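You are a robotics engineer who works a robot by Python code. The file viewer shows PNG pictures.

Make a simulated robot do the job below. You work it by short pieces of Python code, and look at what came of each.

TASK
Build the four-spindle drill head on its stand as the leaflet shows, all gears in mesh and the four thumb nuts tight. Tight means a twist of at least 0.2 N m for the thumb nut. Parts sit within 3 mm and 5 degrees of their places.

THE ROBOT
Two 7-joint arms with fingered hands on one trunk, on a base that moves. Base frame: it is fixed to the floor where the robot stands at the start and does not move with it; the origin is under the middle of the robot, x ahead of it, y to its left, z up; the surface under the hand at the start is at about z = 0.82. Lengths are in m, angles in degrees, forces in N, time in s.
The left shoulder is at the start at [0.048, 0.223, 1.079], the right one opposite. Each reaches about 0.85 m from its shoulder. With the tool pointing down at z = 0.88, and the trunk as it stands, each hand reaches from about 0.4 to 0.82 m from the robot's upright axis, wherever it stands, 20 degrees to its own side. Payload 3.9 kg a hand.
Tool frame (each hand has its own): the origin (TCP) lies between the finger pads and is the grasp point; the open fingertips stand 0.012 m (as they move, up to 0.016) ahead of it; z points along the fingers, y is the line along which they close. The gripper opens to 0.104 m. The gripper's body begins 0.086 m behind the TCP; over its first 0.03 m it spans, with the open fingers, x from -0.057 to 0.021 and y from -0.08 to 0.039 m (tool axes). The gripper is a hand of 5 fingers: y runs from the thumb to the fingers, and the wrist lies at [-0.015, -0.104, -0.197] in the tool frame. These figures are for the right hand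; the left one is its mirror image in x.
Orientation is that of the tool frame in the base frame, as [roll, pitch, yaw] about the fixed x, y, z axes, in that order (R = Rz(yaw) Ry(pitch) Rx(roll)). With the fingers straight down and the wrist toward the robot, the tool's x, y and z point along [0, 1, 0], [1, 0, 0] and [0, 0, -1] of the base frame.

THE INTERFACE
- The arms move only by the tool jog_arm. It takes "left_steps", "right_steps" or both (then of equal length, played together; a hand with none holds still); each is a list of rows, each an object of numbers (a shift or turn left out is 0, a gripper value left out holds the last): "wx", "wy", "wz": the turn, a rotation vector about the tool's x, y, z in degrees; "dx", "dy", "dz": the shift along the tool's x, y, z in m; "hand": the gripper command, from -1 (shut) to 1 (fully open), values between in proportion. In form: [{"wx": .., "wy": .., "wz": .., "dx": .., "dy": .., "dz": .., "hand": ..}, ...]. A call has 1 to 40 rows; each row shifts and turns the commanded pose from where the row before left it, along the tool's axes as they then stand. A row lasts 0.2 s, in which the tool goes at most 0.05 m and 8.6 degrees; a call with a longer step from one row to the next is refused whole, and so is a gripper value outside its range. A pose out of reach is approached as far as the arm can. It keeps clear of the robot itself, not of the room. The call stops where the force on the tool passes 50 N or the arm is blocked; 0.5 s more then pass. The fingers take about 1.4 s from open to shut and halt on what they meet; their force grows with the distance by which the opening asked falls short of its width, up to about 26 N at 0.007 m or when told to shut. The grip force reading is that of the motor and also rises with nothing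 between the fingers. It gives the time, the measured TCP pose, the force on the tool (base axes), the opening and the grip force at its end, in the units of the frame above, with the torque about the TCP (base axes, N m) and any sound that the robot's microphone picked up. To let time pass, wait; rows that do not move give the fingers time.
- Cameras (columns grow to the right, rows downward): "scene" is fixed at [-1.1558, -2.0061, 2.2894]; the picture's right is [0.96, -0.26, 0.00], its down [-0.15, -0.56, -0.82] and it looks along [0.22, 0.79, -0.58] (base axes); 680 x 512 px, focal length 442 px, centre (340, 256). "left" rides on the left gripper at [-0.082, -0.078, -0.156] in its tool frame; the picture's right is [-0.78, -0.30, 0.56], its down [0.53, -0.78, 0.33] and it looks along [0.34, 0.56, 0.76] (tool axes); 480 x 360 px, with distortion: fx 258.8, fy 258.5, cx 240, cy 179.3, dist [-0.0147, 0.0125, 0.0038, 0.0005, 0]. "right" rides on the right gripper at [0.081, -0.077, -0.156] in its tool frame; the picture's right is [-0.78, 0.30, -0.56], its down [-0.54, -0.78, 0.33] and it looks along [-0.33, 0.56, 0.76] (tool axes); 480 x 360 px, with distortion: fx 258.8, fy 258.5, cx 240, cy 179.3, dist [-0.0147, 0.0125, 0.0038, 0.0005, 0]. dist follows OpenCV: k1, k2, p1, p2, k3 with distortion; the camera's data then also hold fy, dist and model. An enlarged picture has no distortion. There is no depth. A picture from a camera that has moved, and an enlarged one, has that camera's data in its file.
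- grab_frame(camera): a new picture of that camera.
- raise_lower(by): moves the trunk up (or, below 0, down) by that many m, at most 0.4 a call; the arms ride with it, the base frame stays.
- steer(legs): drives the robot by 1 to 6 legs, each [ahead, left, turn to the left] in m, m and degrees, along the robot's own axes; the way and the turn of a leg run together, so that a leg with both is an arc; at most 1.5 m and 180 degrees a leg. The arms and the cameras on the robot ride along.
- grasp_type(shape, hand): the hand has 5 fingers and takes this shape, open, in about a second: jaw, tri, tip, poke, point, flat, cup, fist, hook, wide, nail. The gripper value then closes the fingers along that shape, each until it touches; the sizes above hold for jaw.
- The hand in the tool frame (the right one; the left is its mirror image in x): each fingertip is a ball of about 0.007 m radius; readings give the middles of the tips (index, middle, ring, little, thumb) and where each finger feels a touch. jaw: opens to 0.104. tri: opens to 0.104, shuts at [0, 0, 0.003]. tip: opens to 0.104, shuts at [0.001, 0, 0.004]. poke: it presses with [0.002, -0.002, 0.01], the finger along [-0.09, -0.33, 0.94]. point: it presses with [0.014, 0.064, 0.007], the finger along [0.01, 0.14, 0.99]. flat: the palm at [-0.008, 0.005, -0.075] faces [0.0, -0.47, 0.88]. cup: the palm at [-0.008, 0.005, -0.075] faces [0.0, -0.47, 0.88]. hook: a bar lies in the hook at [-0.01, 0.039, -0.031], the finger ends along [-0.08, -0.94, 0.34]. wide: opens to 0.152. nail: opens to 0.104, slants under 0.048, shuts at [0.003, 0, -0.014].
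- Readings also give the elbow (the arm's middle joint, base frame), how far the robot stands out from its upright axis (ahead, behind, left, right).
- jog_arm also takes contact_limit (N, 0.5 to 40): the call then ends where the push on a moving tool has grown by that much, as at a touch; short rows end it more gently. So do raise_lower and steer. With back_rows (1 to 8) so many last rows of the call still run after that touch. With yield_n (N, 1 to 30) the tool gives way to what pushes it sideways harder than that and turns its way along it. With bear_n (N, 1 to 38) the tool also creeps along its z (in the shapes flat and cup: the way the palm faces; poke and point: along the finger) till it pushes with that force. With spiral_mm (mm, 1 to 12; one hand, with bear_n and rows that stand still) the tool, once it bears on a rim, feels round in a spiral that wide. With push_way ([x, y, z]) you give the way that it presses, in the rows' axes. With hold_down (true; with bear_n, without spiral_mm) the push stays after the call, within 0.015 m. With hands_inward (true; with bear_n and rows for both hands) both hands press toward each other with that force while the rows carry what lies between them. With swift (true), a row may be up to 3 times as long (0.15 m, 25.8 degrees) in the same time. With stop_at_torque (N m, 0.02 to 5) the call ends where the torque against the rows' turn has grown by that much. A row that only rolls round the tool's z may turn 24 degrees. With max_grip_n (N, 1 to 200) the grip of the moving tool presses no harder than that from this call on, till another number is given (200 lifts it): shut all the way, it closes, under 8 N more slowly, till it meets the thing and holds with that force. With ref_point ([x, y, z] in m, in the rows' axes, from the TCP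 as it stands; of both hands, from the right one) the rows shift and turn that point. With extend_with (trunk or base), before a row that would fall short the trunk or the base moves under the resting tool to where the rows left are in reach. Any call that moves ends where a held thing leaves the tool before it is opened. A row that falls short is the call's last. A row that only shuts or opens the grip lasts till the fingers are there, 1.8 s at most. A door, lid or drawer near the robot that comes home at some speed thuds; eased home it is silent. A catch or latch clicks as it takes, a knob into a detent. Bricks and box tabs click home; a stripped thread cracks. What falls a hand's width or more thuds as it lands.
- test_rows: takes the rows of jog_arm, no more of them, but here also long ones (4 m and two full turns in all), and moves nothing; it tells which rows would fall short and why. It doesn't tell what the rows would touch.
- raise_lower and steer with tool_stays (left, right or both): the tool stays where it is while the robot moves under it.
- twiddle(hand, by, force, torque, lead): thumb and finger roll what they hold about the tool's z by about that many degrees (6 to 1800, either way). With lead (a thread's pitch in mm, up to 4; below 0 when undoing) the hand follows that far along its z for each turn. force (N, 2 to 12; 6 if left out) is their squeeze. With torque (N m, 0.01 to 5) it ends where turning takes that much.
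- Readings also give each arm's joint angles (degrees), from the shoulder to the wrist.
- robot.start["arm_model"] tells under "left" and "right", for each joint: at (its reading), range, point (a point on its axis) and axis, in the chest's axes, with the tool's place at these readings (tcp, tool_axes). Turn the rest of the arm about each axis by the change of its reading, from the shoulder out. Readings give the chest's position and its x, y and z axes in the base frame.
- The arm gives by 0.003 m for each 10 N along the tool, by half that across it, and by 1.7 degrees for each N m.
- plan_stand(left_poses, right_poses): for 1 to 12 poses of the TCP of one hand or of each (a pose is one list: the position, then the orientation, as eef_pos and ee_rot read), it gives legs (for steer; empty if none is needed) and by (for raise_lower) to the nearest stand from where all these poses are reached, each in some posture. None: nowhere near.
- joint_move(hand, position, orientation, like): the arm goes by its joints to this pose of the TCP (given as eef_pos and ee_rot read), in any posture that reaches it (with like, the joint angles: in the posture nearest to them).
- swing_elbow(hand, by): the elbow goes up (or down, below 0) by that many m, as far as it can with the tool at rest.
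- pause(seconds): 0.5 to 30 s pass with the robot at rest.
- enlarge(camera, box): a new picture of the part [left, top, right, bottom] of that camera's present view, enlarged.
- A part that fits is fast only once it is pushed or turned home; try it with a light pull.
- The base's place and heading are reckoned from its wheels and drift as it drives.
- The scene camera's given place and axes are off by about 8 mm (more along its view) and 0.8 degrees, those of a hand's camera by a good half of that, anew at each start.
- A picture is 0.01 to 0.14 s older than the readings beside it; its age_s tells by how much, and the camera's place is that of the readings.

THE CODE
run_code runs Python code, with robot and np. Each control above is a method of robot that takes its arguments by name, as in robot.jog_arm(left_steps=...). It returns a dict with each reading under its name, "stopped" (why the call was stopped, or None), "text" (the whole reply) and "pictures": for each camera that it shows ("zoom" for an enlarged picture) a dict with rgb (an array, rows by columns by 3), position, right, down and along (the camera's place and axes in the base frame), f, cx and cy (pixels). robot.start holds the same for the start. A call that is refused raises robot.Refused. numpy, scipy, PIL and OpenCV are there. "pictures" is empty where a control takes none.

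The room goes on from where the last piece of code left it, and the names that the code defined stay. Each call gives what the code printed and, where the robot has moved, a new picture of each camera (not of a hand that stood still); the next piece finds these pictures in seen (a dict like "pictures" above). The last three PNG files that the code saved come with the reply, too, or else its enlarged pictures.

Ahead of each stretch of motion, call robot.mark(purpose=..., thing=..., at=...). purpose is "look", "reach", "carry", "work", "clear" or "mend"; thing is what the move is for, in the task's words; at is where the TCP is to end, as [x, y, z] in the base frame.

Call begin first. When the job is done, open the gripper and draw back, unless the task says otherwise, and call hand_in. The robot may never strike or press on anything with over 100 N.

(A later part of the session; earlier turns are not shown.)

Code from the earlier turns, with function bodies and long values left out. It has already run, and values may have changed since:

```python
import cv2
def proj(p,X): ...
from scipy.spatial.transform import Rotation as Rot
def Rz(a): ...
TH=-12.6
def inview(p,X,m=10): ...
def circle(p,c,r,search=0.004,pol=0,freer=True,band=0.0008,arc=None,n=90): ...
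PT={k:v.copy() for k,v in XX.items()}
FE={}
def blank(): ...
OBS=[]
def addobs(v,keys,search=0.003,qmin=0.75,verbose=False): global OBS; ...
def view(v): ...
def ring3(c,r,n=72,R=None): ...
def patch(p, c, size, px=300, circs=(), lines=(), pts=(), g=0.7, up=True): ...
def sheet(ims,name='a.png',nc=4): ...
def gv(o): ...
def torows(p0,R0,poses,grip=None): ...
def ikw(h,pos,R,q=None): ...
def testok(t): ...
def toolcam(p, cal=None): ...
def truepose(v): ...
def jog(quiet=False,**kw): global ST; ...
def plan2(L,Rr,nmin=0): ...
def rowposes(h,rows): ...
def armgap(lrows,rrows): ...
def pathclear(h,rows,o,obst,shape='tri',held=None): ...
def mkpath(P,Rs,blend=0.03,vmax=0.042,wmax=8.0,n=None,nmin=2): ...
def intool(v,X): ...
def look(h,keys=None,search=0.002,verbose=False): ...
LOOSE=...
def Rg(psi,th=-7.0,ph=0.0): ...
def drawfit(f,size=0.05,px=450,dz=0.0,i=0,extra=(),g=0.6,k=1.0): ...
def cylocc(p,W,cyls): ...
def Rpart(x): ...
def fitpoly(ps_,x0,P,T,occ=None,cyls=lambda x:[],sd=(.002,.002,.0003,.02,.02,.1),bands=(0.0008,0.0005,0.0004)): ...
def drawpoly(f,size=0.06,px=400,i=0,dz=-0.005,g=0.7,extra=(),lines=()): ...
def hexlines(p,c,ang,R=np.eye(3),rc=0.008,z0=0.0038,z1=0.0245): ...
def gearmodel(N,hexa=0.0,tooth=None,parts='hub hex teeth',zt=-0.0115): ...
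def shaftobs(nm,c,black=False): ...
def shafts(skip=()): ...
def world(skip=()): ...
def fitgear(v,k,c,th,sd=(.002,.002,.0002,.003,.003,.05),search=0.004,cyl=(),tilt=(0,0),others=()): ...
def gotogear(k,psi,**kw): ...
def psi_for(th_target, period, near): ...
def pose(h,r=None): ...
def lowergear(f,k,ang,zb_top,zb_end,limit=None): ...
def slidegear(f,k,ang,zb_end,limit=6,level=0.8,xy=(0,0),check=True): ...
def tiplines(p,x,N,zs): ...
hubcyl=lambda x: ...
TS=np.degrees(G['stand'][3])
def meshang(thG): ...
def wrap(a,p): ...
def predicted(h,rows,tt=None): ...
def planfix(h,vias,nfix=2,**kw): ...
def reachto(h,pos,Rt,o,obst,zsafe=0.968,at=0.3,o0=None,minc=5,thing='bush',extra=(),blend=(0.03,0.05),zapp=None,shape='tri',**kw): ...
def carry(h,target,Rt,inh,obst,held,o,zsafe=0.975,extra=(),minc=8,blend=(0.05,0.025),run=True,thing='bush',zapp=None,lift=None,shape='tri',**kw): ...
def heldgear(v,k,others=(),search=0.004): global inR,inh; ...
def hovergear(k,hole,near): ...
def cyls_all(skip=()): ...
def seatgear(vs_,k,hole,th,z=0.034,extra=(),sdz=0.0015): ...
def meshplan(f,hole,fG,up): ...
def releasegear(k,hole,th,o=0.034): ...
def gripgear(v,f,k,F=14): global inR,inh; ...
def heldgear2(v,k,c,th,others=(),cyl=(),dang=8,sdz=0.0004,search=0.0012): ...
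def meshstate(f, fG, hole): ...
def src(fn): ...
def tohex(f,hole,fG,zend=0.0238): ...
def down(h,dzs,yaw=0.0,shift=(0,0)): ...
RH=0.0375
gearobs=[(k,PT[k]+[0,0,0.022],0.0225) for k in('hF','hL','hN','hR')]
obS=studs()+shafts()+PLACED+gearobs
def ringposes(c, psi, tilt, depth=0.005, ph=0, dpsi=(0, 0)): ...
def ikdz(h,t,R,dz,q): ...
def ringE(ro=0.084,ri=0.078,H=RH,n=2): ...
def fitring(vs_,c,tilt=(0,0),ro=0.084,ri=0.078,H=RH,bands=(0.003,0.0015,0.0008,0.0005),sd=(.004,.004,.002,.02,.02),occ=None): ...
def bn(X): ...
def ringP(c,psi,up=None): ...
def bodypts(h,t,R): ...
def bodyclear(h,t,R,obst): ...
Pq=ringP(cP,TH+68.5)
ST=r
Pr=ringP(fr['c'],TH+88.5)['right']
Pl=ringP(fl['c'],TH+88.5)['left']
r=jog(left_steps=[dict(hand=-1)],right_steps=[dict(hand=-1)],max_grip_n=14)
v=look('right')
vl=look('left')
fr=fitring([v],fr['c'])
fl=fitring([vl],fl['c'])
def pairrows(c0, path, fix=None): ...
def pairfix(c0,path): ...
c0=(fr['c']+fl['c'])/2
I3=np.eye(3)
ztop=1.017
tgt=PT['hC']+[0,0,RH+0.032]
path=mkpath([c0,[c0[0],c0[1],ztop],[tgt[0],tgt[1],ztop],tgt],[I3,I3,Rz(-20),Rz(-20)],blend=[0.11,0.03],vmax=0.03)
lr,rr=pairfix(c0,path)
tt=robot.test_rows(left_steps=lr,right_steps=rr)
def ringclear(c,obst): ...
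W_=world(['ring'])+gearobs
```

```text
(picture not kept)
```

```python
blank()
robot.mark(purpose='carry',thing='ring',at=list(map(float,Pq['right'][0])))
lr,rr=pairrows(c0,[(c0+[0,0,z_],I3) for z_ in(0.004,0.012,0.018)])
r=jog(left_steps=lr,right_steps=rr)
v=look('right'); vl=look('left')
fr=fitring([v],fr['c']+[0,0,0.018]); fl=fitring([vl],fl['c']+[0,0,0.018]); print(fr['c'],np.degrees(fr['tilt']),fr['good'],fl['c'],np.degrees(fl['tilt']),fl['good'])
sheet([drawfit(fr,0.24,700,-0.018),drawfit(fl,0.24,700,-0.018)],'a.png',2)
```

```text
t=252.4 stopped=None
 l pos=[0.5423, 0.0122, 0.8682] rot=[154.8, 0.2, -14.2] F=[-0.7, -1.2, -2.7] M=[0.05, 0.0, -0.02] open=0.0054 grip=13.8 q=[67, 51, -72, 47, 142, -88, -103]
 r pos=[0.502, -0.1464, 0.869] rot=[168.0, 0.3, 165.7] F=[1.6, 1.2, -1.5] M=[-0.02, -0.01, -0.04] open=0.0006 grip=13.7 q=[77, 1, -86, 56, 111, -47, -52]
  left_touch: [[-0.0085, 0.0051, 0.0011], [0.0105, 0.0041, 0.0015], None, None, [0.0, -0.0044, 0.005]]
  right_touch: [[0.0017, 0.0033, 0.0041], None, None, None, [0.0012, -0.0038, 0.0039]]
  left joints allow a turn about the tool's z of: [30.0, -70.0]
  right joints allow a turn about the tool's z of: [20.0, -30.0]
R114 1 points rms 0.03 edges - dv [-0.4 -0.3 -0.3 -0.5  0.2  0.4]
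L115 1 points rms 0.23 edges 574/764 dv [ 2.7 -0.2 -1.4 -0.9 -1.6 -2.9]
[ 0.5234 -0.0686  0.8767] [-0.2568  0.6693] (117, 135) [ 0.5229 -0.067   0.8758] [0.0111 0.551 ] (120, 132)
at 252 s; pictures: scene, right, left, a.png
```

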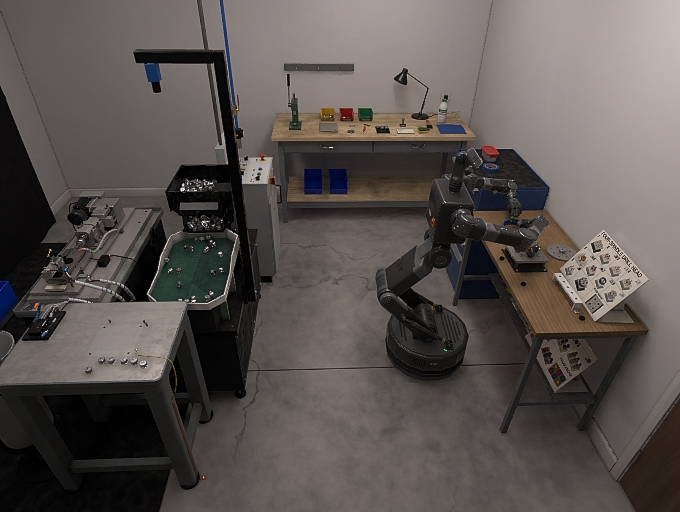

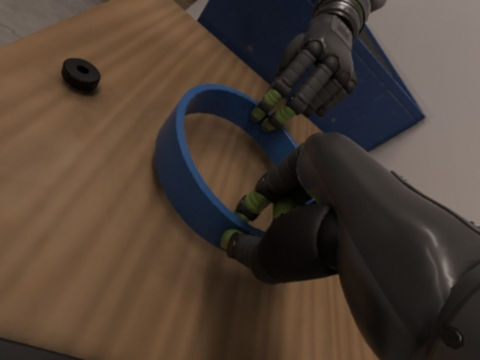

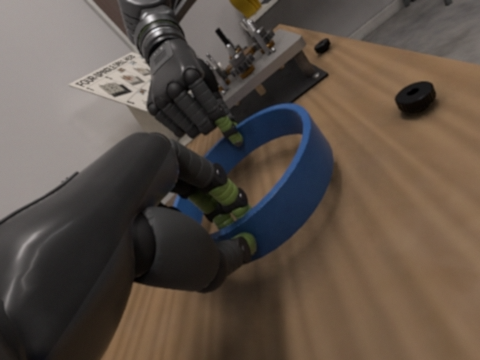

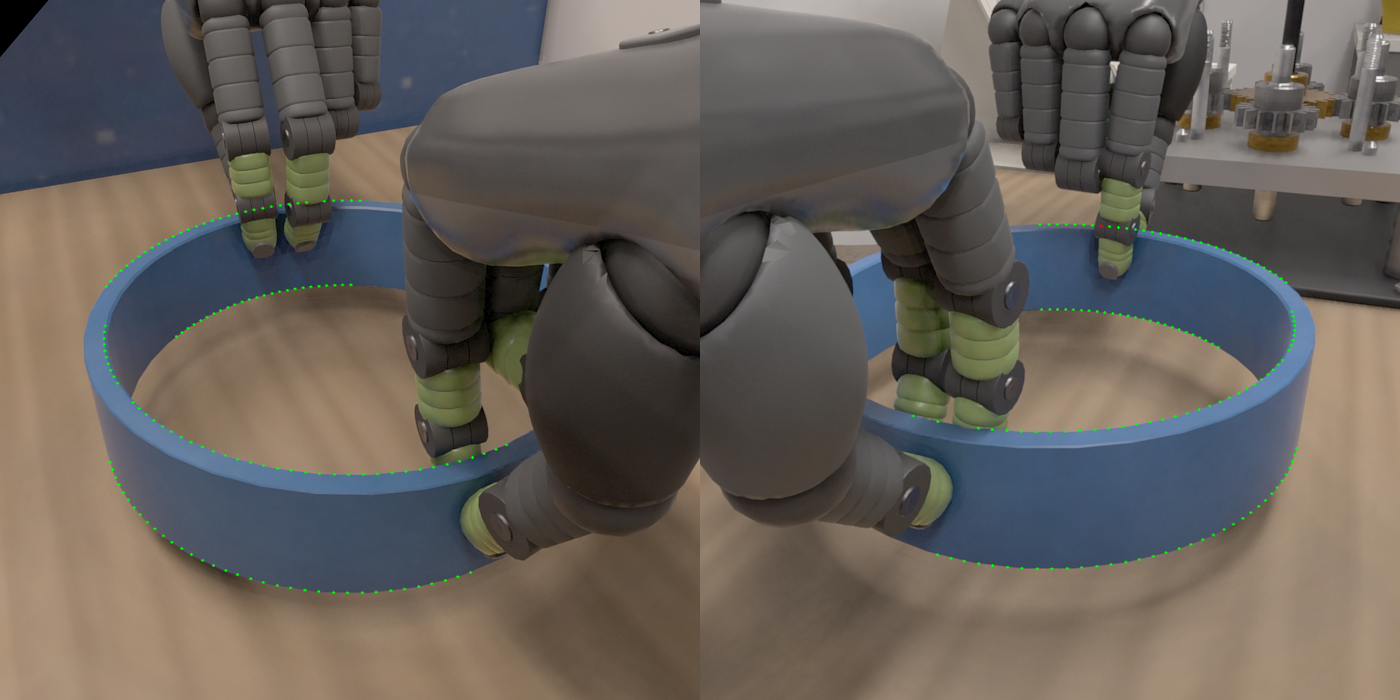

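```python
blank()
c0=(fr['c']+fl['c'])/2; inRing={'right':intool(v,fr['c']),'left':intool(vl,fl['c'])}
path=mkpath([c0,[c0[0],c0[1],ztop],[tgt[0],tgt[1],ztop],tgt],[I3,I3,Rz(-20),Rz(-20)],blend=[0.10,0.03],vmax=0.028)
lr,rr=pairfix(c0,path); tt=robot.test_rows(left_steps=lr,right_steps=rr); print(len(lr),testok(tt),[round(1000*ringclear(c,W_)) for c,Q in path])
assert testok(tt)
r=jog(left_steps=lr,right_steps=rr)
v=look('right'); vl=look('left')
fr=fitring([v],truepose(v)[0]+truepose(v)[1]@inRing['right']); fl=fitring([vl],truepose(vl)[0]+truepose(vl)[1]@inRing['left'])
for q in(fr,fl): print(q['c']-RH*q['ax']-PT['hC'],np.degrees(q['tilt']),q['good'])
sheet([drawfit(fr,0.26,700,-0.03),drawfit(fl,0.26,700,-0.03)],'a.png',2)
```

```text
drift {'left': array([ 1.5, -0.6, -1.1]), 'right': array([ 0.9, -0.9,  0.6])} True
20 True [64, 67, 77, 95, 113, 114, 109, 94, 72, 52, 38, 35, 18, 19, 36, 33, 16, 11, 11, 11]
t=256.9 stopped=None
 l pos=[0.4525, -0.2639, 0.9464] rot=[155.0, -0.1, -34.0] F=[-1.1, -1.3, -2.7] M=[0.05, -0.05, -0.01] open=0.0043 grip=13.8 q=[76, 30, -74, 68, 135, -76, -82]
 r pos=[0.3603, -0.3982, 0.9453] rot=[168.0, 0.0, 146.0] F=[1.9, 0.7, -1.3] M=[0.03, -0.01, -0.03] open=0.0006 grip=13.6 q=[84, 56, -88, 112, 102, -40, -25]
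  left_touch: [[-0.0068, 0.0043, 0.0025], [0.009, 0.0056, 0.0019], None, None, [-0.0002, -0.004, 0.0036]]
  right_touch: [[0.0018, 0.0023, 0.0041], None, None, None, [0.0007, -0.0029, 0.0039]]
  left joints allow a turn about the tool's z of: [90.0, -60.0]
  right joints allow a turn about the tool's z of: [160.0, -170.0]
R116 2 points rms 0.48 edges 381/427 dv [-2.7  2.3 -0.2 -0.9  0.4 -3.6]
L117 0 points rms 0.00 edges 339/394 dv [ 1.2  0.2 -0.6  0.4 -0.7  0.5]
[-0.002  -0.0004  0.0324] [-0.1263 -0.562 ] (120, 135)
[-0.0013  0.0006  0.0322] [ 0.4601 -0.7644] (111, 127)
at 257 s; pictures: scene, right, left, a.png
```

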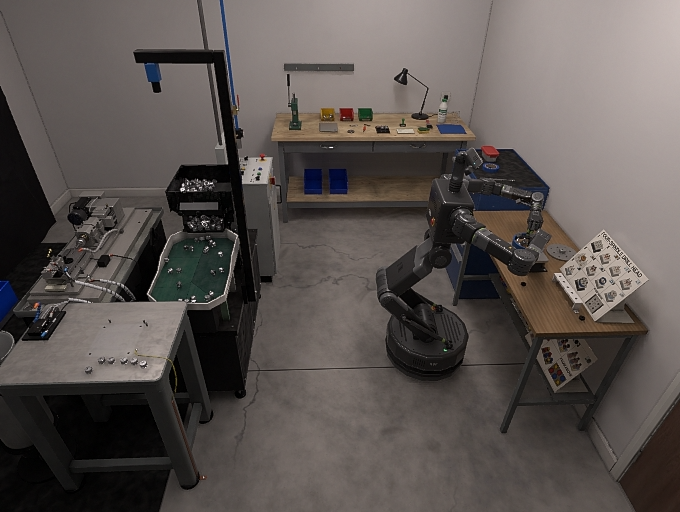

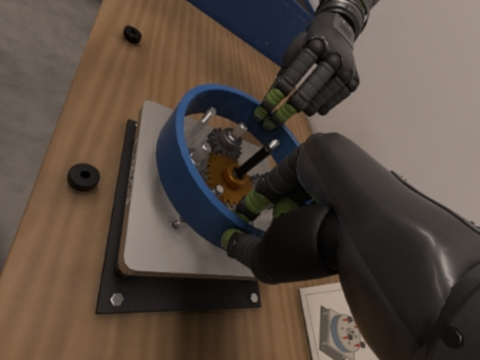

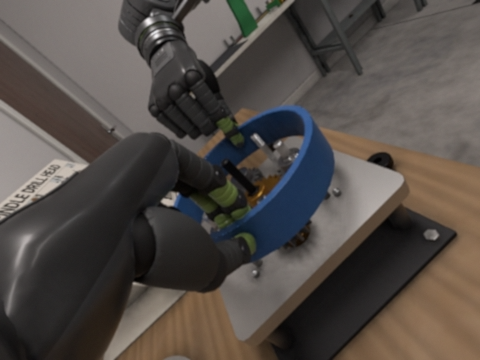

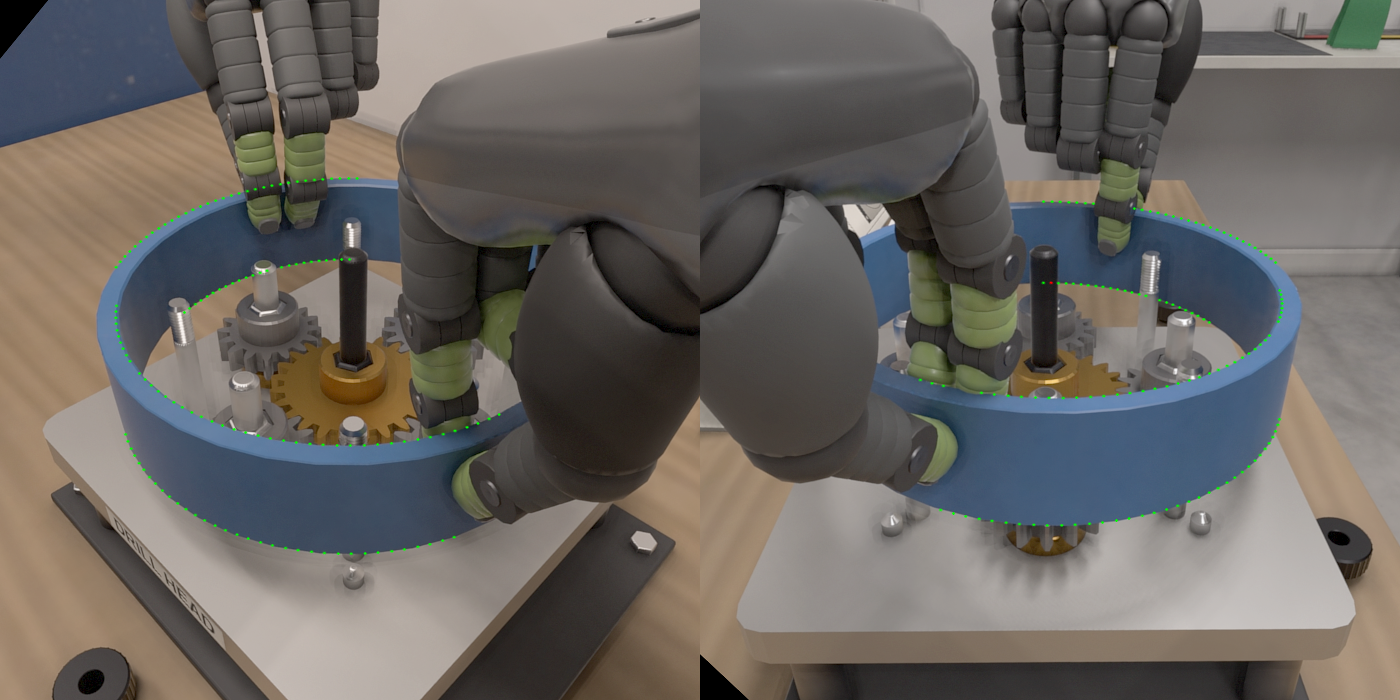

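```python
blank()
PINS=[PT['hC']+Rz(TS+a)@[0.0730,0,0] for a in(45,135,225,315)]
def overlay(vv,c,size,px=700,circs=(),g=0.7):
    q=patch(view(vv),c,size,px,g=g); im=q['rgb']
    for cc,r_ in circs:
        for u in proj(q,ring3(cc,r_,max(12,int(r_*1500)))): cv2.circle(im,tuple(np.round(u*16).astype(int)),10,(255,0,255),-1,cv2.LINE_AA,4)
    return im
circs=[(PT[k],0.003) for k in('sFL','sNL','sNR','sFR')]+[(p_+[0,0,0.007],0.001) for p_ in PINS]+[(p_,0.0035) for p_ in PINS]+[(PT['hC']+[0,0,0.0785],0.004)]+[(PT[k]+[0,0,0.054],0.003) for k in('hF','hL','hN','hR')]
sheet([overlay(v,PT['hC']+[0,0,0.03],0.17,900,circs),overlay(vl,PT['hC']+[0,0,0.03],0.19,900,circs)],'a.png',2)
print([o for o in OBS if o[0]==v])
fb=fitring([v,vl],fr['c']); print(fb['c']-RH*fb['ax']-PT['hC'],np.degrees(fb['tilt']),fb['good'])
```

```text
[('R116', 'nut3', array([540.027 , 130.1836]), 0.35), ('R116', 'nut0', array([346.8619, 708.8379]), 0.35)]
[-0.0017  0.0001  0.0317] [ 0.3951 -0.4651] (198, 246)
at 257 s; pictures: a.png
```

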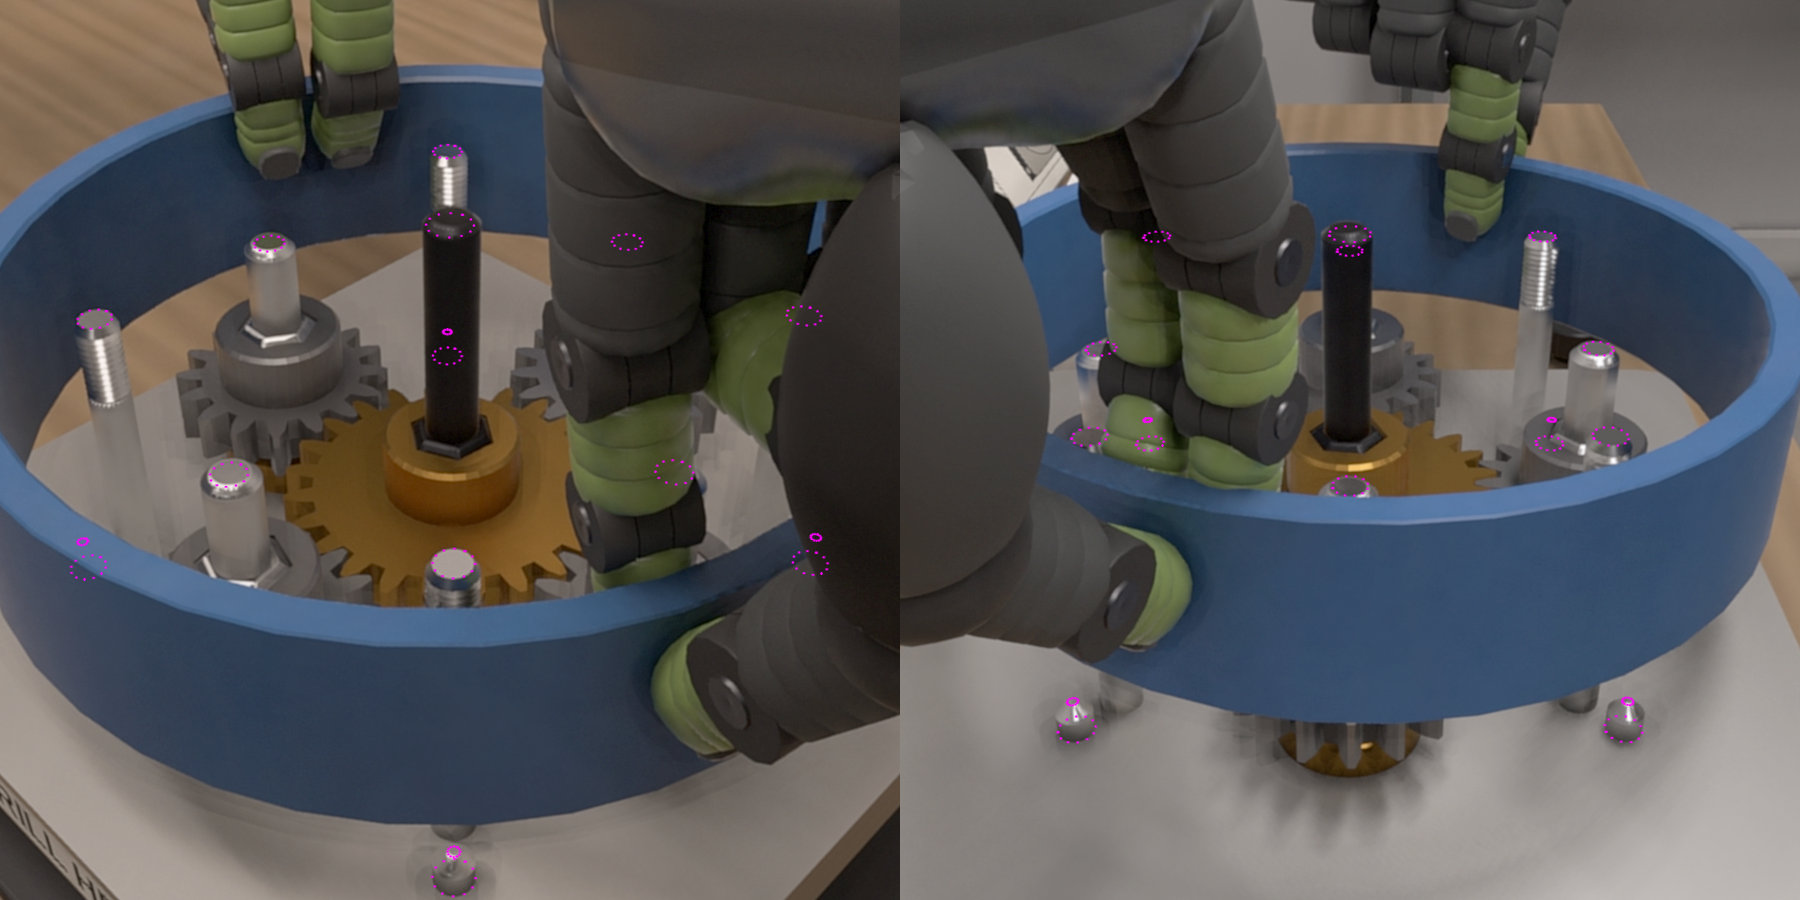

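```python
blank()
c0=fb['c']; Q=Rot.from_rotvec(np.cross(fb['ax'],[0,0,1.])*0.8).as_matrix()
path=[(PT['hC']+[0,0,RH+z_],Q) for z_ in(0.028,0.023,0.018,0.013,0.008,0.004,0.001,-0.0008)]
lr,rr=pairfix(c0,path)
print(pathclear('right',rr,0.002,obS,'tip'),pathclear('left',lr,0.005,obS))
r=jog(left_steps=lr,right_steps=rr,contact_limit=5)
v=look('right'); vl=look('left')
fb=fitring([v,vl],truepose(v)[0]+truepose(v)[1]@inRing['right']); print(fb['c']-RH*fb['ax']-PT['hC'],np.degrees(fb['tilt']),fb['good'])
sheet([drawfit(fb,0.24,800,-0.02,0),drawfit(fb,0.24,800,-0.02,1)],'a.png',2)
```

```text
drift {'left': array([0.2, 0.1, 0.2]), 'right': array([-0.1, -0.5, -0.3])} True
[14 13 11 10 10  9  7  6] [10  9  8  7  6  5  4  3]
t=258.8 stopped=None
 l pos=[0.4543, -0.2624, 0.9144] rot=[154.5, 0.2, -33.9] F=[-0.3, -0.8, 0.3] M=[0.08, 0.01, -0.03] open=0.0049 grip=14.3 q=[74, 29, -76, 65, 136, -75, -86]
 r pos=[0.3641, -0.3984, 0.9142] rot=[168.5, 0.1, 145.9] F=[1.0, 0.1, -1.5] M=[0.01, 0.0, -0.01] open=0.0008 grip=14.5 q=[83, 55, -92, 110, 101, -37, -26]
  left_touch: [[-0.0085, 0.005, 0.0014], [0.008, 0.0055, 0.0019], None, None, [0.0, -0.0041, 0.0041]]
  right_touch: [[0.0013, 0.0033, 0.0047], None, None, None, [0.0007, -0.0042, 0.0037]]
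  left joints allow a turn about the tool's z of: [90.0, -60.0]
  right joints allow a turn about the tool's z of: [10.0, -170.0]
R118 2 points rms 0.30 edges 399/470 dv [-1.2  1.8  0.1 -0.1  0.6 -2. ]
L119 0 points rms 0.00 edges 328/391 dv [ 0.7  0.1  0.3 -0.7  0.1  0.7]
[0.0001 0.0002 0.0002] [0.1794 0.2473] (171, 257)
at 259 s; pictures: scene, right, left, a.png
```

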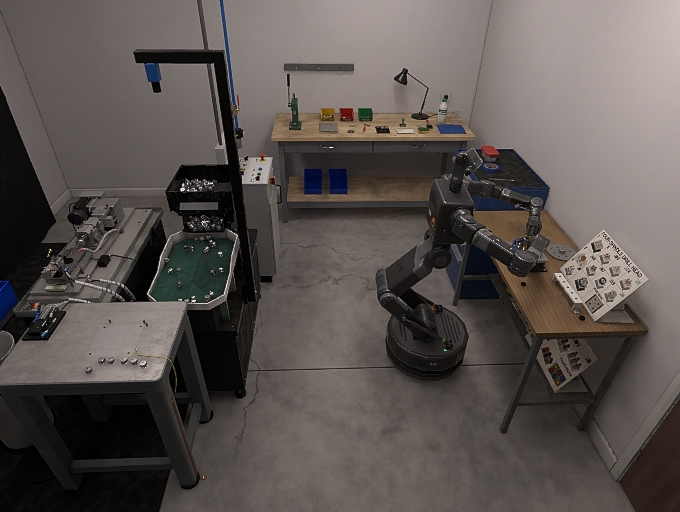

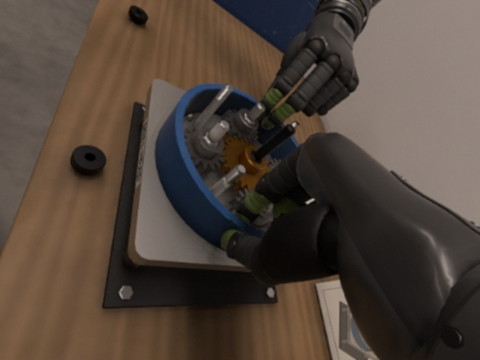

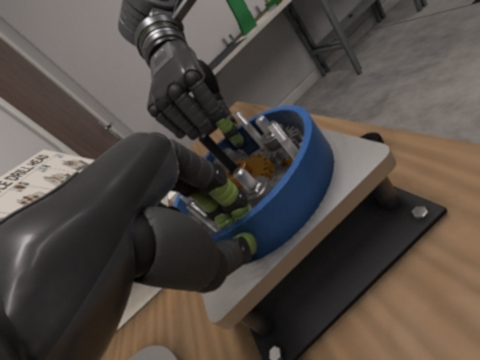

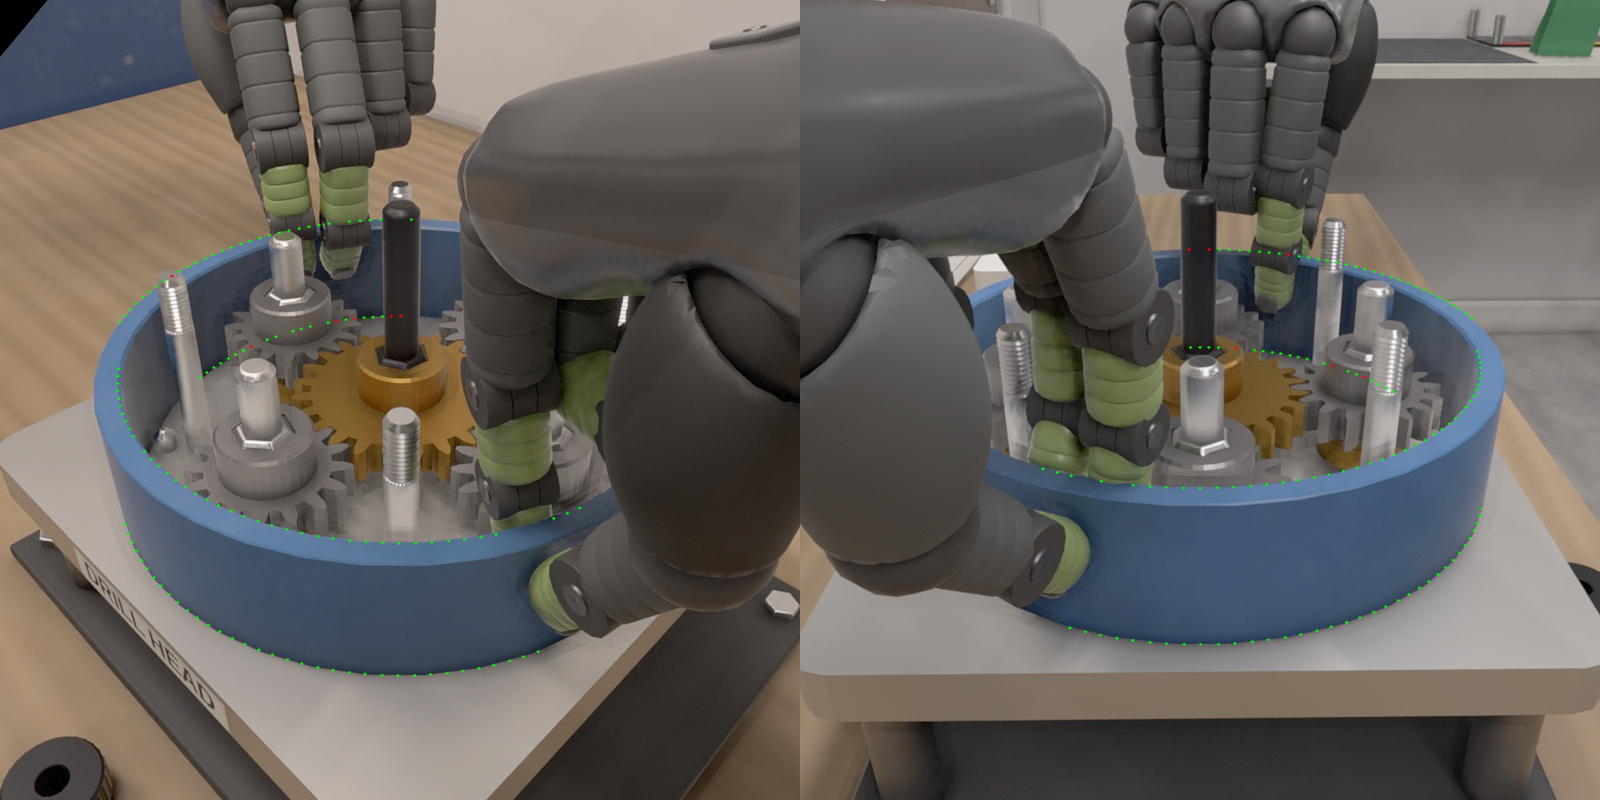

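```python
blank()
robot.mark(purpose='clear',thing='ring',at=list(map(float,pose('right')[0])))
r=jog(left_steps=[dict(hand=gv(0.015))],right_steps=[dict(hand=gv(0.015))])
v=look('right'); vl=look('left')
fb=fitring([v,vl],fb['c'],bands=(0.001,0.0006)); print(fb['c']-RH*fb['ax']-PT['hC'],np.degrees(fb['tilt']),fb['good'])
PT['ring0']=PT['ring'].copy(); PT['ring']=PT['hC']+[0,0,RH]
print({k:PT[k] for k in PT if k[0]=='c'},{k:FE[k] for k in FE if k[0]=='c' or k[0]=='n'})
cC=PT['cC']
for dz in(0,-0.05,-0.1,-0.15):
  for tilt in(0,8,15):
    row=[]
    for rel in(-70,-55,-40,-30,-20,-10,0,15):
        a=ikdz('left',cC-[0,0,0.003],Rg(TH+rel,-tilt),dz,[100,20,-90,50,100,-60,0]); row.append('%g: %.0f/%.0f'%(rel,a[1]*1000,a[2]))
    print(dz,tilt,' | '.join(row))
```

```text
t=261.0 stopped=None
 l pos=[0.4545, -0.2617, 0.9132] rot=[154.3, 0.3, -33.9] F=[-0.7, 0.6, -0.2] M=[-0.01, -0.01, -0.01] open=0.0138 grip=0.1 q=[73, 29, -76, 64, 136, -75, -86]
 r pos=[0.3639, -0.3955, 0.9125] rot=[168.5, -0.1, 146.1] F=[-0.5, -0.4, 0.8] M=[0.01, 0.01, -0.03] open=0.0162 grip=0.0 q=[83, 55, -92, 110, 100, -37, -26]
  left_mean force: [-0.08, -0.54, 0.29]
  right_mean force: [0.08, 0.23, 0.2]
  right_touch: [[-0.0012, 0.0163, 0.0108], None, None, None, None]
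  left joints allow a turn about the tool's z of: [90.0, -60.0]
  right joints allow a turn about the tool's z of: [10.0, -170.0]
R120 2 points rms 0.41 edges 397/474 dv [-2.8  1.6  0.7 -1.5 -1.  -2.5]
L121 0 points rms 0.00 edges 334/386 dv [ 0.4 -0.7 -0.5  0.1  0.   0.3]
[-0.0001  0.0003  0.0003] [0.0971 0.2367] (174, 257)
{'cFL': array([ 0.7182, -0.2846,  0.8295]), 'cF': array([ 0.7191, -0.329 ,  0.8295]), 'cFR': array([ 0.708 , -0.372 ,  0.8295]), 'cR': array([ 0.6636, -0.3729,  0.8295]), 'cNR': array([ 0.6206, -0.3618,  0.8295]), 'cN': array([ 0.6197, -0.3174,  0.8295]), 'cNL': array([ 0.6308, -0.2744,  0.8295]), 'cL': array([ 0.6752, -0.2735,  0.8295]), 'cC': array([ 0.6694, -0.3232,  0.8471])} {'cFL': (0.0045, 1), 'cFR': (0.0045, 1), 'cNR': (0.0045, 1), 'cNL': (0.0045, 1), 'cF': (0.0053, 1), 'cR': (0.0053, 1), 'cN': (0.0053, 1), 'cL': (0.0053, 1), 'cC': (0.0053, 1), 'nut0': (0.0132, 1, (-100, 100)), 'nut1': (0.0132, 1, (-100, 100)), 'nut2': (0.0132, 1, (-100, 100)), 'nut3': (0.0132, 1, (-100, 100))}
0 0 -70: 58/0 | -55: 35/0 | -40: 10/0 | -30: 0/14 | -20: 0/22 | -10: 0/22 | 0: 0/20 | 15: 0/6
0 8 -70: 43/4 | -55: 18/0 | -40: 0/28 | -30: 0/30 | -20: 0/31 | -10: 0/29 | 0: 0/26 | 15: 0/20
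0 15 -70: 41/17 | -55: 1/5 | -40: 0/33 | -30: 0/35 | -20: 0/35 | -10: 0/33 | 0: 0/29 | 15: 0/22
-0.05 0 -70: 48/0 | -55: 23/17 | -40: 0/9 | -30: 0/24 | -20: 0/26 | -10: 0/25 | 0: 0/23 | 15: 0/16
-0.05 8 -70: 36/3 | -55: 2/5 | -40: 0/31 | -30: 0/33 | -20: 0/33 | -10: 0/31 | 0: 0/29 | 15: 0/22
-0.05 15 -70: 29/17 | -55: 0/25 | -40: 0/36 | -30: 0/38 | -20: 0/37 | -10: 0/35 | 0: 0/32 | 15: 0/25
-0.1 0 -70: 43/0 | -55: 18/17 | -40: 0/18 | -30: 0/26 | -20: 0/27 | -10: 0/26 | 0: 0/24 | 15: 0/18
-0.1 8 -70: 32/2 | -55: 0/16 | -40: 0/32 | -30: 0/34 | -20: 0/34 | -10: 0/32 | 0: 0/30 | 15: 0/24
-0.1 15 -70: 22/17 | -55: 0/31 | -40: 0/38 | -30: 0/39 | -20: 0/38 | -10: 0/36 | 0: 0/33 | 15: 0/26
-0.15 0 -70: 42/0 | -55: 16/20 | -40: 0/18 | -30: 0/26 | -20: 0/27 | -10: 0/26 | 0: 0/24 | 15: 0/18
-0.15 8 -70: 30/0 | -55: 0/18 | -40: 0/33 | -30: 0/34 | -20: 0/34 | -10: 0/33 | 0: 0/30 | 15: 0/24
-0.15 15 -70: 19/17 | -55: 0/32 | -40: 0/38 | -30: 0/39 | -20: 0/39 | -10: 0/37 | 0: 0/34 | 15: 0/27
at 261 s; pictures: scene, right, left, a.png
```

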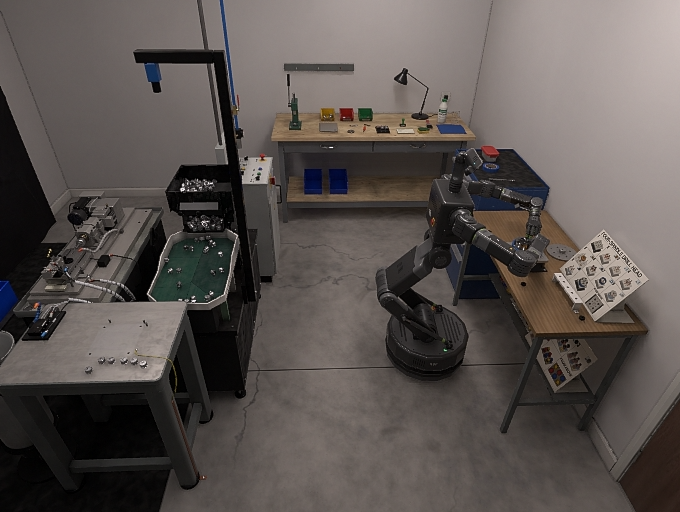

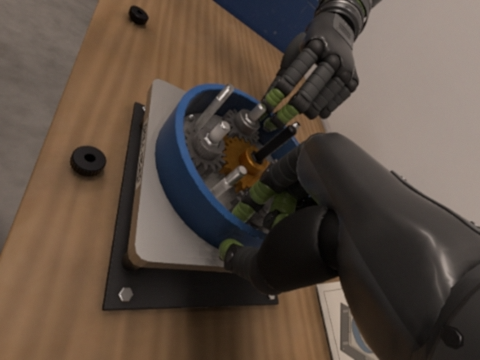

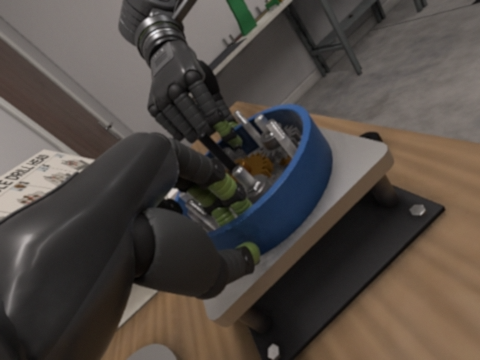

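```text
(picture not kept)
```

```python
blank()
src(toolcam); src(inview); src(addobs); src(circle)
print(LOOSE)
def campose(h,t,R):
    c=toolcam({'cam':h}); p=dict(c); p['position']=t+R@c['position']
    for k in('right','down','along'): p[k]=R@c[k]
    p['f'],p['cx'],p['cy']=258.8,240,179.3; return p
for z_,tl,rel in((0.93,12,62),(0.93,18,62),(0.90,18,68),(0.95,12,70),(0.95,5,70)):
    t=np.r_[PT['nut1'][:2],z_]; R=Rg(TH+rel,-tl); p=campose('right',t,R)
    P=np.array([PT[k] for k in('sFL','sNL','sNR','sFR')]+[PT['hC']+[0,0,0.11]]); print(z_,tl,rel,np.round(proj(p,P)).tolist(),ikw('right',t,R,ST['right_joint angles'])[1:])
```

```text
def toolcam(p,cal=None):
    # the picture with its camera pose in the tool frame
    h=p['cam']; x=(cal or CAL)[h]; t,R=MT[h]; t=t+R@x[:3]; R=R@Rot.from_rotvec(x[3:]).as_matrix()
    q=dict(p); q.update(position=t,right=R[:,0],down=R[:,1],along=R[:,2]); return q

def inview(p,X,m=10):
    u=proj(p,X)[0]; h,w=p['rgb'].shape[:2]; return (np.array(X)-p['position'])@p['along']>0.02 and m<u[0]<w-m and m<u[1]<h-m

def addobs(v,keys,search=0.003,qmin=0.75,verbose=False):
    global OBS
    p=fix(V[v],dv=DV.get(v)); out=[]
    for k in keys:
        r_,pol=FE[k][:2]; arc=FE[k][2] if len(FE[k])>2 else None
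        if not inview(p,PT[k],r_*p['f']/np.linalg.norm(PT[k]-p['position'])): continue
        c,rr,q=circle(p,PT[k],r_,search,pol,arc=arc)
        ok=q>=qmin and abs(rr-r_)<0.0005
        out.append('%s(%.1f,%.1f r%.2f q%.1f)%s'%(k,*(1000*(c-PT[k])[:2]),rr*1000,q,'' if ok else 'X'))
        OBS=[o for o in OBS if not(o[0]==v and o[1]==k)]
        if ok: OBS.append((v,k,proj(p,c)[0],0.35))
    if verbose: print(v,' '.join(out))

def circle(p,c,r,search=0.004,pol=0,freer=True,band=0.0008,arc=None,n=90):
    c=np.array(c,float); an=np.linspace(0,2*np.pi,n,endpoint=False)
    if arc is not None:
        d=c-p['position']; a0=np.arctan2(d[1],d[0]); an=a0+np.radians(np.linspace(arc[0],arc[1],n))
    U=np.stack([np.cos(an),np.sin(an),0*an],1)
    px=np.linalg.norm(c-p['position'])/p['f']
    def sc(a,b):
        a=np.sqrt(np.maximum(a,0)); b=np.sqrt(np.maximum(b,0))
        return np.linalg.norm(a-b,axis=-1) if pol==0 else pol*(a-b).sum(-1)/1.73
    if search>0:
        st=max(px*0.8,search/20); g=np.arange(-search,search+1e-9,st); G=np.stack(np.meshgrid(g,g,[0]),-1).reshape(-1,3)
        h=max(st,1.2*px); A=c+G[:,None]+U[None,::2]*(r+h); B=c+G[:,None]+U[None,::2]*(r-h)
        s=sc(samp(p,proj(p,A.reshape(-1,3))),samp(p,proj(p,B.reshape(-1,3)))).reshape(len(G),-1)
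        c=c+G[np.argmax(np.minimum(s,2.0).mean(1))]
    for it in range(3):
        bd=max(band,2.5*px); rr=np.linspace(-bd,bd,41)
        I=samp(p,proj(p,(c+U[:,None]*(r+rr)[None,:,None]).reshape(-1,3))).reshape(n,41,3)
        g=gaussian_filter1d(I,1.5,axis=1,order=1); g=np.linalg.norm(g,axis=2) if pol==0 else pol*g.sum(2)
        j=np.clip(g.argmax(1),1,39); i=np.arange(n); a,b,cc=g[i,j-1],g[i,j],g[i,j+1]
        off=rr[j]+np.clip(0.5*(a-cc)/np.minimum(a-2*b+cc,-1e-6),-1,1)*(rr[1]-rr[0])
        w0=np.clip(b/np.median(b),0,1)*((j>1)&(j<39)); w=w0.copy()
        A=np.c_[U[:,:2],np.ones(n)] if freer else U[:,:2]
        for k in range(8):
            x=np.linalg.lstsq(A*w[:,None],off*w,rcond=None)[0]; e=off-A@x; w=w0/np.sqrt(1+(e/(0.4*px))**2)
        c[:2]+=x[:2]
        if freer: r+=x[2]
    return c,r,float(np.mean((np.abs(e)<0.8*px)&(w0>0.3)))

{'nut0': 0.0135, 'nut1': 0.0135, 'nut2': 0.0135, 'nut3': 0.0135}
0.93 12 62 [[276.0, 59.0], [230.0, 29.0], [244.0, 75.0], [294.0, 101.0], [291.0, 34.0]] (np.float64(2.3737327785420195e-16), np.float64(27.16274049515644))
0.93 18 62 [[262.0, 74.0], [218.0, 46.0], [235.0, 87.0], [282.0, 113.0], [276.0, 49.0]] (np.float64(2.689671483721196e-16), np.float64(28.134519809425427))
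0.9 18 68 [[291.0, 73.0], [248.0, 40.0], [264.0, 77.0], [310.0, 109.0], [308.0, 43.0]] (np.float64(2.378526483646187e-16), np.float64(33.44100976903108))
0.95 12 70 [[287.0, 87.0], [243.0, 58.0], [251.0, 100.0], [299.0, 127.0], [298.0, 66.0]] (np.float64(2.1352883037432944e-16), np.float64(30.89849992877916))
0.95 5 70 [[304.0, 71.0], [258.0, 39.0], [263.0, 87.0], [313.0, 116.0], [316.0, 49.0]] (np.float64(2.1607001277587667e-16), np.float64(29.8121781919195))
at 261 s; pictures: a.png
```

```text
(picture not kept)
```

```python
blank()
tr,Rr_=pose('right'); tl_,Rl_=pose('left')
Rc=Rg(TH-22,-1.0); gC=cC+[0,0,0.002]-Rc@[0,0.001,0]
Ld=dict(vias=[([tl_[0],tl_[1],0.975],None),([tl_[0]*0.45+gC[0]*0.55,tl_[1]*0.45+gC[1]*0.55+0.01,0.975],Rg(TH-60,-14)),([gC[0],gC[1],0.905],Rg(TH-26,-3)),(gC,Rc)],blend=[0.02,0.06,0.04],opening=0.054,at=0.45)
hv=np.r_[PT['nut1'][:2],0.95]
Rd=dict(vias=[([tr[0],tr[1],0.965],None),(hv,Rg(TH+68,-12))],blend=0.025,opening=0.042,at=0.6)
lr,rr=plan2(Ld,Rd); tt=robot.test_rows(left_steps=lr,right_steps=rr); print(len(lr),testok(tt) or tt['text'])
near=robot.test_rows(left_steps=[dict(dz=-0.0005)]); err=predicted('left',lr,tt).mean(0)-predicted('left',[dict(dz=-0.0005)],near).mean(0); print('drift',err)
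if np.linalg.norm(err)<0.008: Ld['vias']=Ld['vias'][:2]+[(np.array(p_)-err,R_) for p_,R_ in Ld['vias'][2:]]
lr,rr=plan2(Ld,Rd); tt=robot.test_rows(left_steps=lr,right_steps=rr)
WC=world()+gearobs+[('boss',cC,0.0175),('cover',cC-[0,0,0.0176],0.086)]
k=int(0.45*len(lr)); pl=np.r_[pathclear('left',lr,0.015,WC)[:k],pathclear('left',lr,0.054,WC)[k:]]
print(pl,pathclear('right',rr,0.016,WC,'tip'),armgap(lr,rr),[round(1000*bodyclear('left',*x,WC)) for x in rowposes('left',lr)])
assert testok(tt) and pl.min()>=0
robot.mark(purpose='reach',thing='cover',at=list(map(float,gC)))
r=jog(left_steps=lr,right_steps=rr)
v=look('right'); vl=look('left',verbose=True)
sheet([patch(view(vl),cC-[0,0,0.015],0.22,800,g=0.7)['rgb'],patch(view(v),PT['hC']+[0,0,0.04],0.24,800,g=0.7)['rgb']],'a.png',2)
print(intool(vl,cC))
```

```text
17 True
drift [ 0.0001  0.0001 -0.0001]
[ 1  3 10 26 32 35 45 61 69 77 80 85 71 50 22 10  8] [  2   2   2   7  16  25  35  38  46  56  68  79  91 103 101 101 101] [103 104 104 113 131 154 177 201 226 251 248 245 247 252 259 263 265] [73, 88, 110, 119, 124, 128, 132, 135, 137, 138, 140, 131, 122, 117, 99, 80, 73]
t=264.9 stopped=None
 l pos=[0.6699, -0.323, 0.8475] rot=[179.0, -0.1, 55.5] F=[-0.9, 0.4, 0.1] M=[0.0, 0.02, 0.03] open=0.0511 grip=0.1 q=[86, 2, -109, 29, 96, -37, 12]
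 r pos=[0.2729, -0.5298, 0.9505] rot=[167.9, -0.2, 145.5] F=[1.1, -0.4, 0.2] M=[-0.04, 0.01, 0.04] open=0.0424 grip=0.0 q=[78, 81, -82, 114, 123, -50, -53]
  left joints allow a turn about the tool's z of: [0.0, -40.0]
  right joints allow a turn about the tool's z of: [170.0, -160.0]
R122 3 points rms 0.65 edges 628/705 dv [-0.9  1.3  0.8 -2.  -0.8 -1.5]
L123 cNL(0.2,-0.1 r4.64 q1.0) cFR(0.3,-0.3 r4.65 q1.0) cNR(0.1,-0.2 r4.64 q1.0) cR(0.2,-0.3 r5.43 q1.0) cC(0.2,-0.2 r5.49 q1.0) cN(0.1,-0.2 r5.44 q1.0)
L123 6 points rms 0.06 edges - dv [-0.   0.1 -0.2  0.2  0.2  0.4]
[-0.0009  0.0002  0.0003]
at 265 s; pictures: scene, right, left, a.png
```

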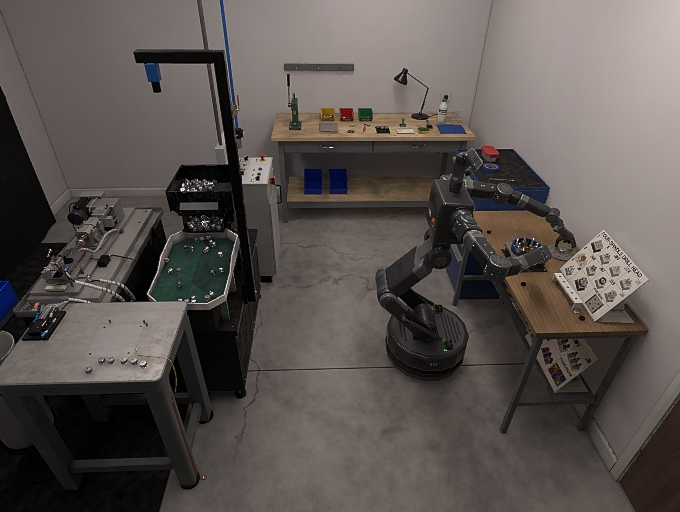

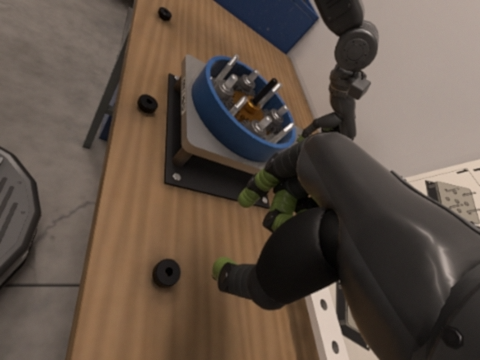

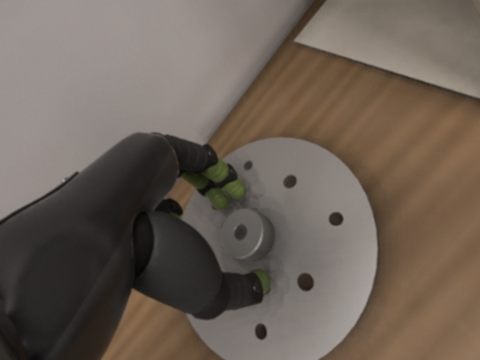

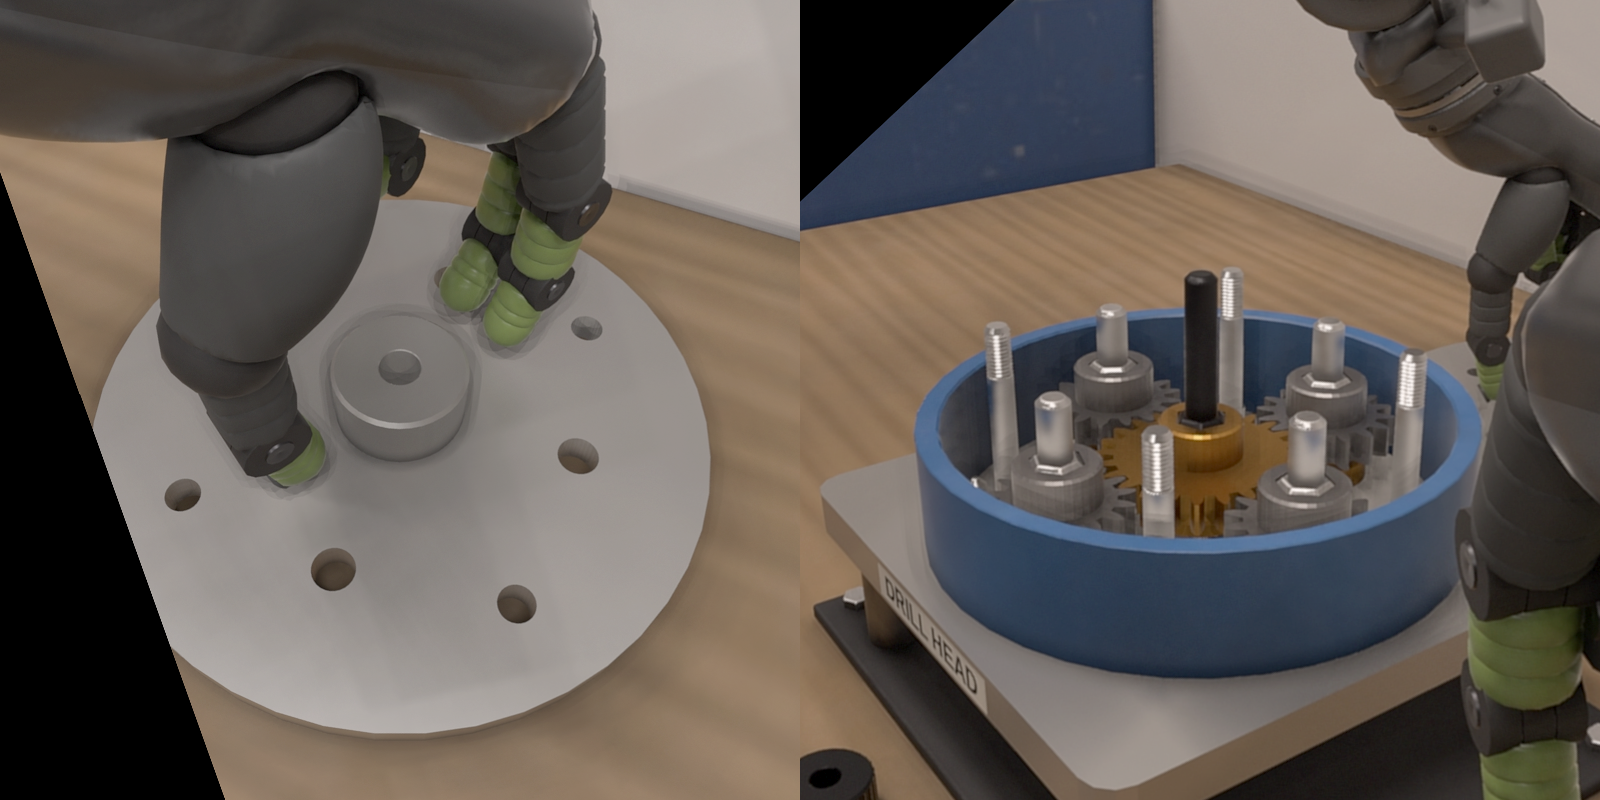

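```python
blank()
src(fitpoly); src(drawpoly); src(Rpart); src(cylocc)
cT=cC-[0,0,0.0176]
print(circle(view(vl),cT,0.084,0,0,band=0.003,arc=(60,300)), circle(view(vl),cC,0.0165,0,0,band=0.002))
```

```text
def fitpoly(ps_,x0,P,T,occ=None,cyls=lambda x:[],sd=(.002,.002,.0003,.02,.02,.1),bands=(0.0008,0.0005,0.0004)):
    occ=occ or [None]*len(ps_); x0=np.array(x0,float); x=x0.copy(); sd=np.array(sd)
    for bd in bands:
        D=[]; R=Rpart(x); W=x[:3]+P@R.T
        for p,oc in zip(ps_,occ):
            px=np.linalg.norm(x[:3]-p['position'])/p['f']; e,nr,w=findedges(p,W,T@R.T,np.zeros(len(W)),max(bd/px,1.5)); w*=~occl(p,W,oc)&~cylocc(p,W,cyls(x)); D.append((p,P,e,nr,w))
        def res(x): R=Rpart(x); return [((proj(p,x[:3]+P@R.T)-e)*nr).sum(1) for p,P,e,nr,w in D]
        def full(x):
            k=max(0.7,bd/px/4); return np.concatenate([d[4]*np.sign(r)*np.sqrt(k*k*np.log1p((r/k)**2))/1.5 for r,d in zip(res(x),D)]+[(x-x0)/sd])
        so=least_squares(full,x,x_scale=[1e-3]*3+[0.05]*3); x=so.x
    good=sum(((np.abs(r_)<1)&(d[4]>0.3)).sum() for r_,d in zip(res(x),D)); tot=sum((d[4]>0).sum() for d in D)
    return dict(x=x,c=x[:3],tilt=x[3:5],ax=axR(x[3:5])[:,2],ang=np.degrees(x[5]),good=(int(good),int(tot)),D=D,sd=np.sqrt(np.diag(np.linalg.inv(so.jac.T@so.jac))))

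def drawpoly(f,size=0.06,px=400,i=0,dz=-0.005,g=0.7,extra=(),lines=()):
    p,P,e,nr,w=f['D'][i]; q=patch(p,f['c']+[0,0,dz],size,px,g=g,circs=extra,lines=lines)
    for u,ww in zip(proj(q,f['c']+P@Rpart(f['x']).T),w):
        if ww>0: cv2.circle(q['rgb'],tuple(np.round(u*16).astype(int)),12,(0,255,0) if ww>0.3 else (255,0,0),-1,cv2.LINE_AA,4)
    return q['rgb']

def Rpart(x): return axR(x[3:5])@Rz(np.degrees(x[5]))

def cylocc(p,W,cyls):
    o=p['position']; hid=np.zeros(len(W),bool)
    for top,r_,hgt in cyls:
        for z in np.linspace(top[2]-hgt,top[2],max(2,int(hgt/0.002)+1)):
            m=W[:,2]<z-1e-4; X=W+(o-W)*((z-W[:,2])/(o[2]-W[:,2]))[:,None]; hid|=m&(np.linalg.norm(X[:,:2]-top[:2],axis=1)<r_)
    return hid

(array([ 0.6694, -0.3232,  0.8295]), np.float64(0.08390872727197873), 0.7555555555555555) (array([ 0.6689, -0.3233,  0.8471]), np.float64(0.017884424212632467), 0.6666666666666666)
at 265 s; pictures: a.png
```

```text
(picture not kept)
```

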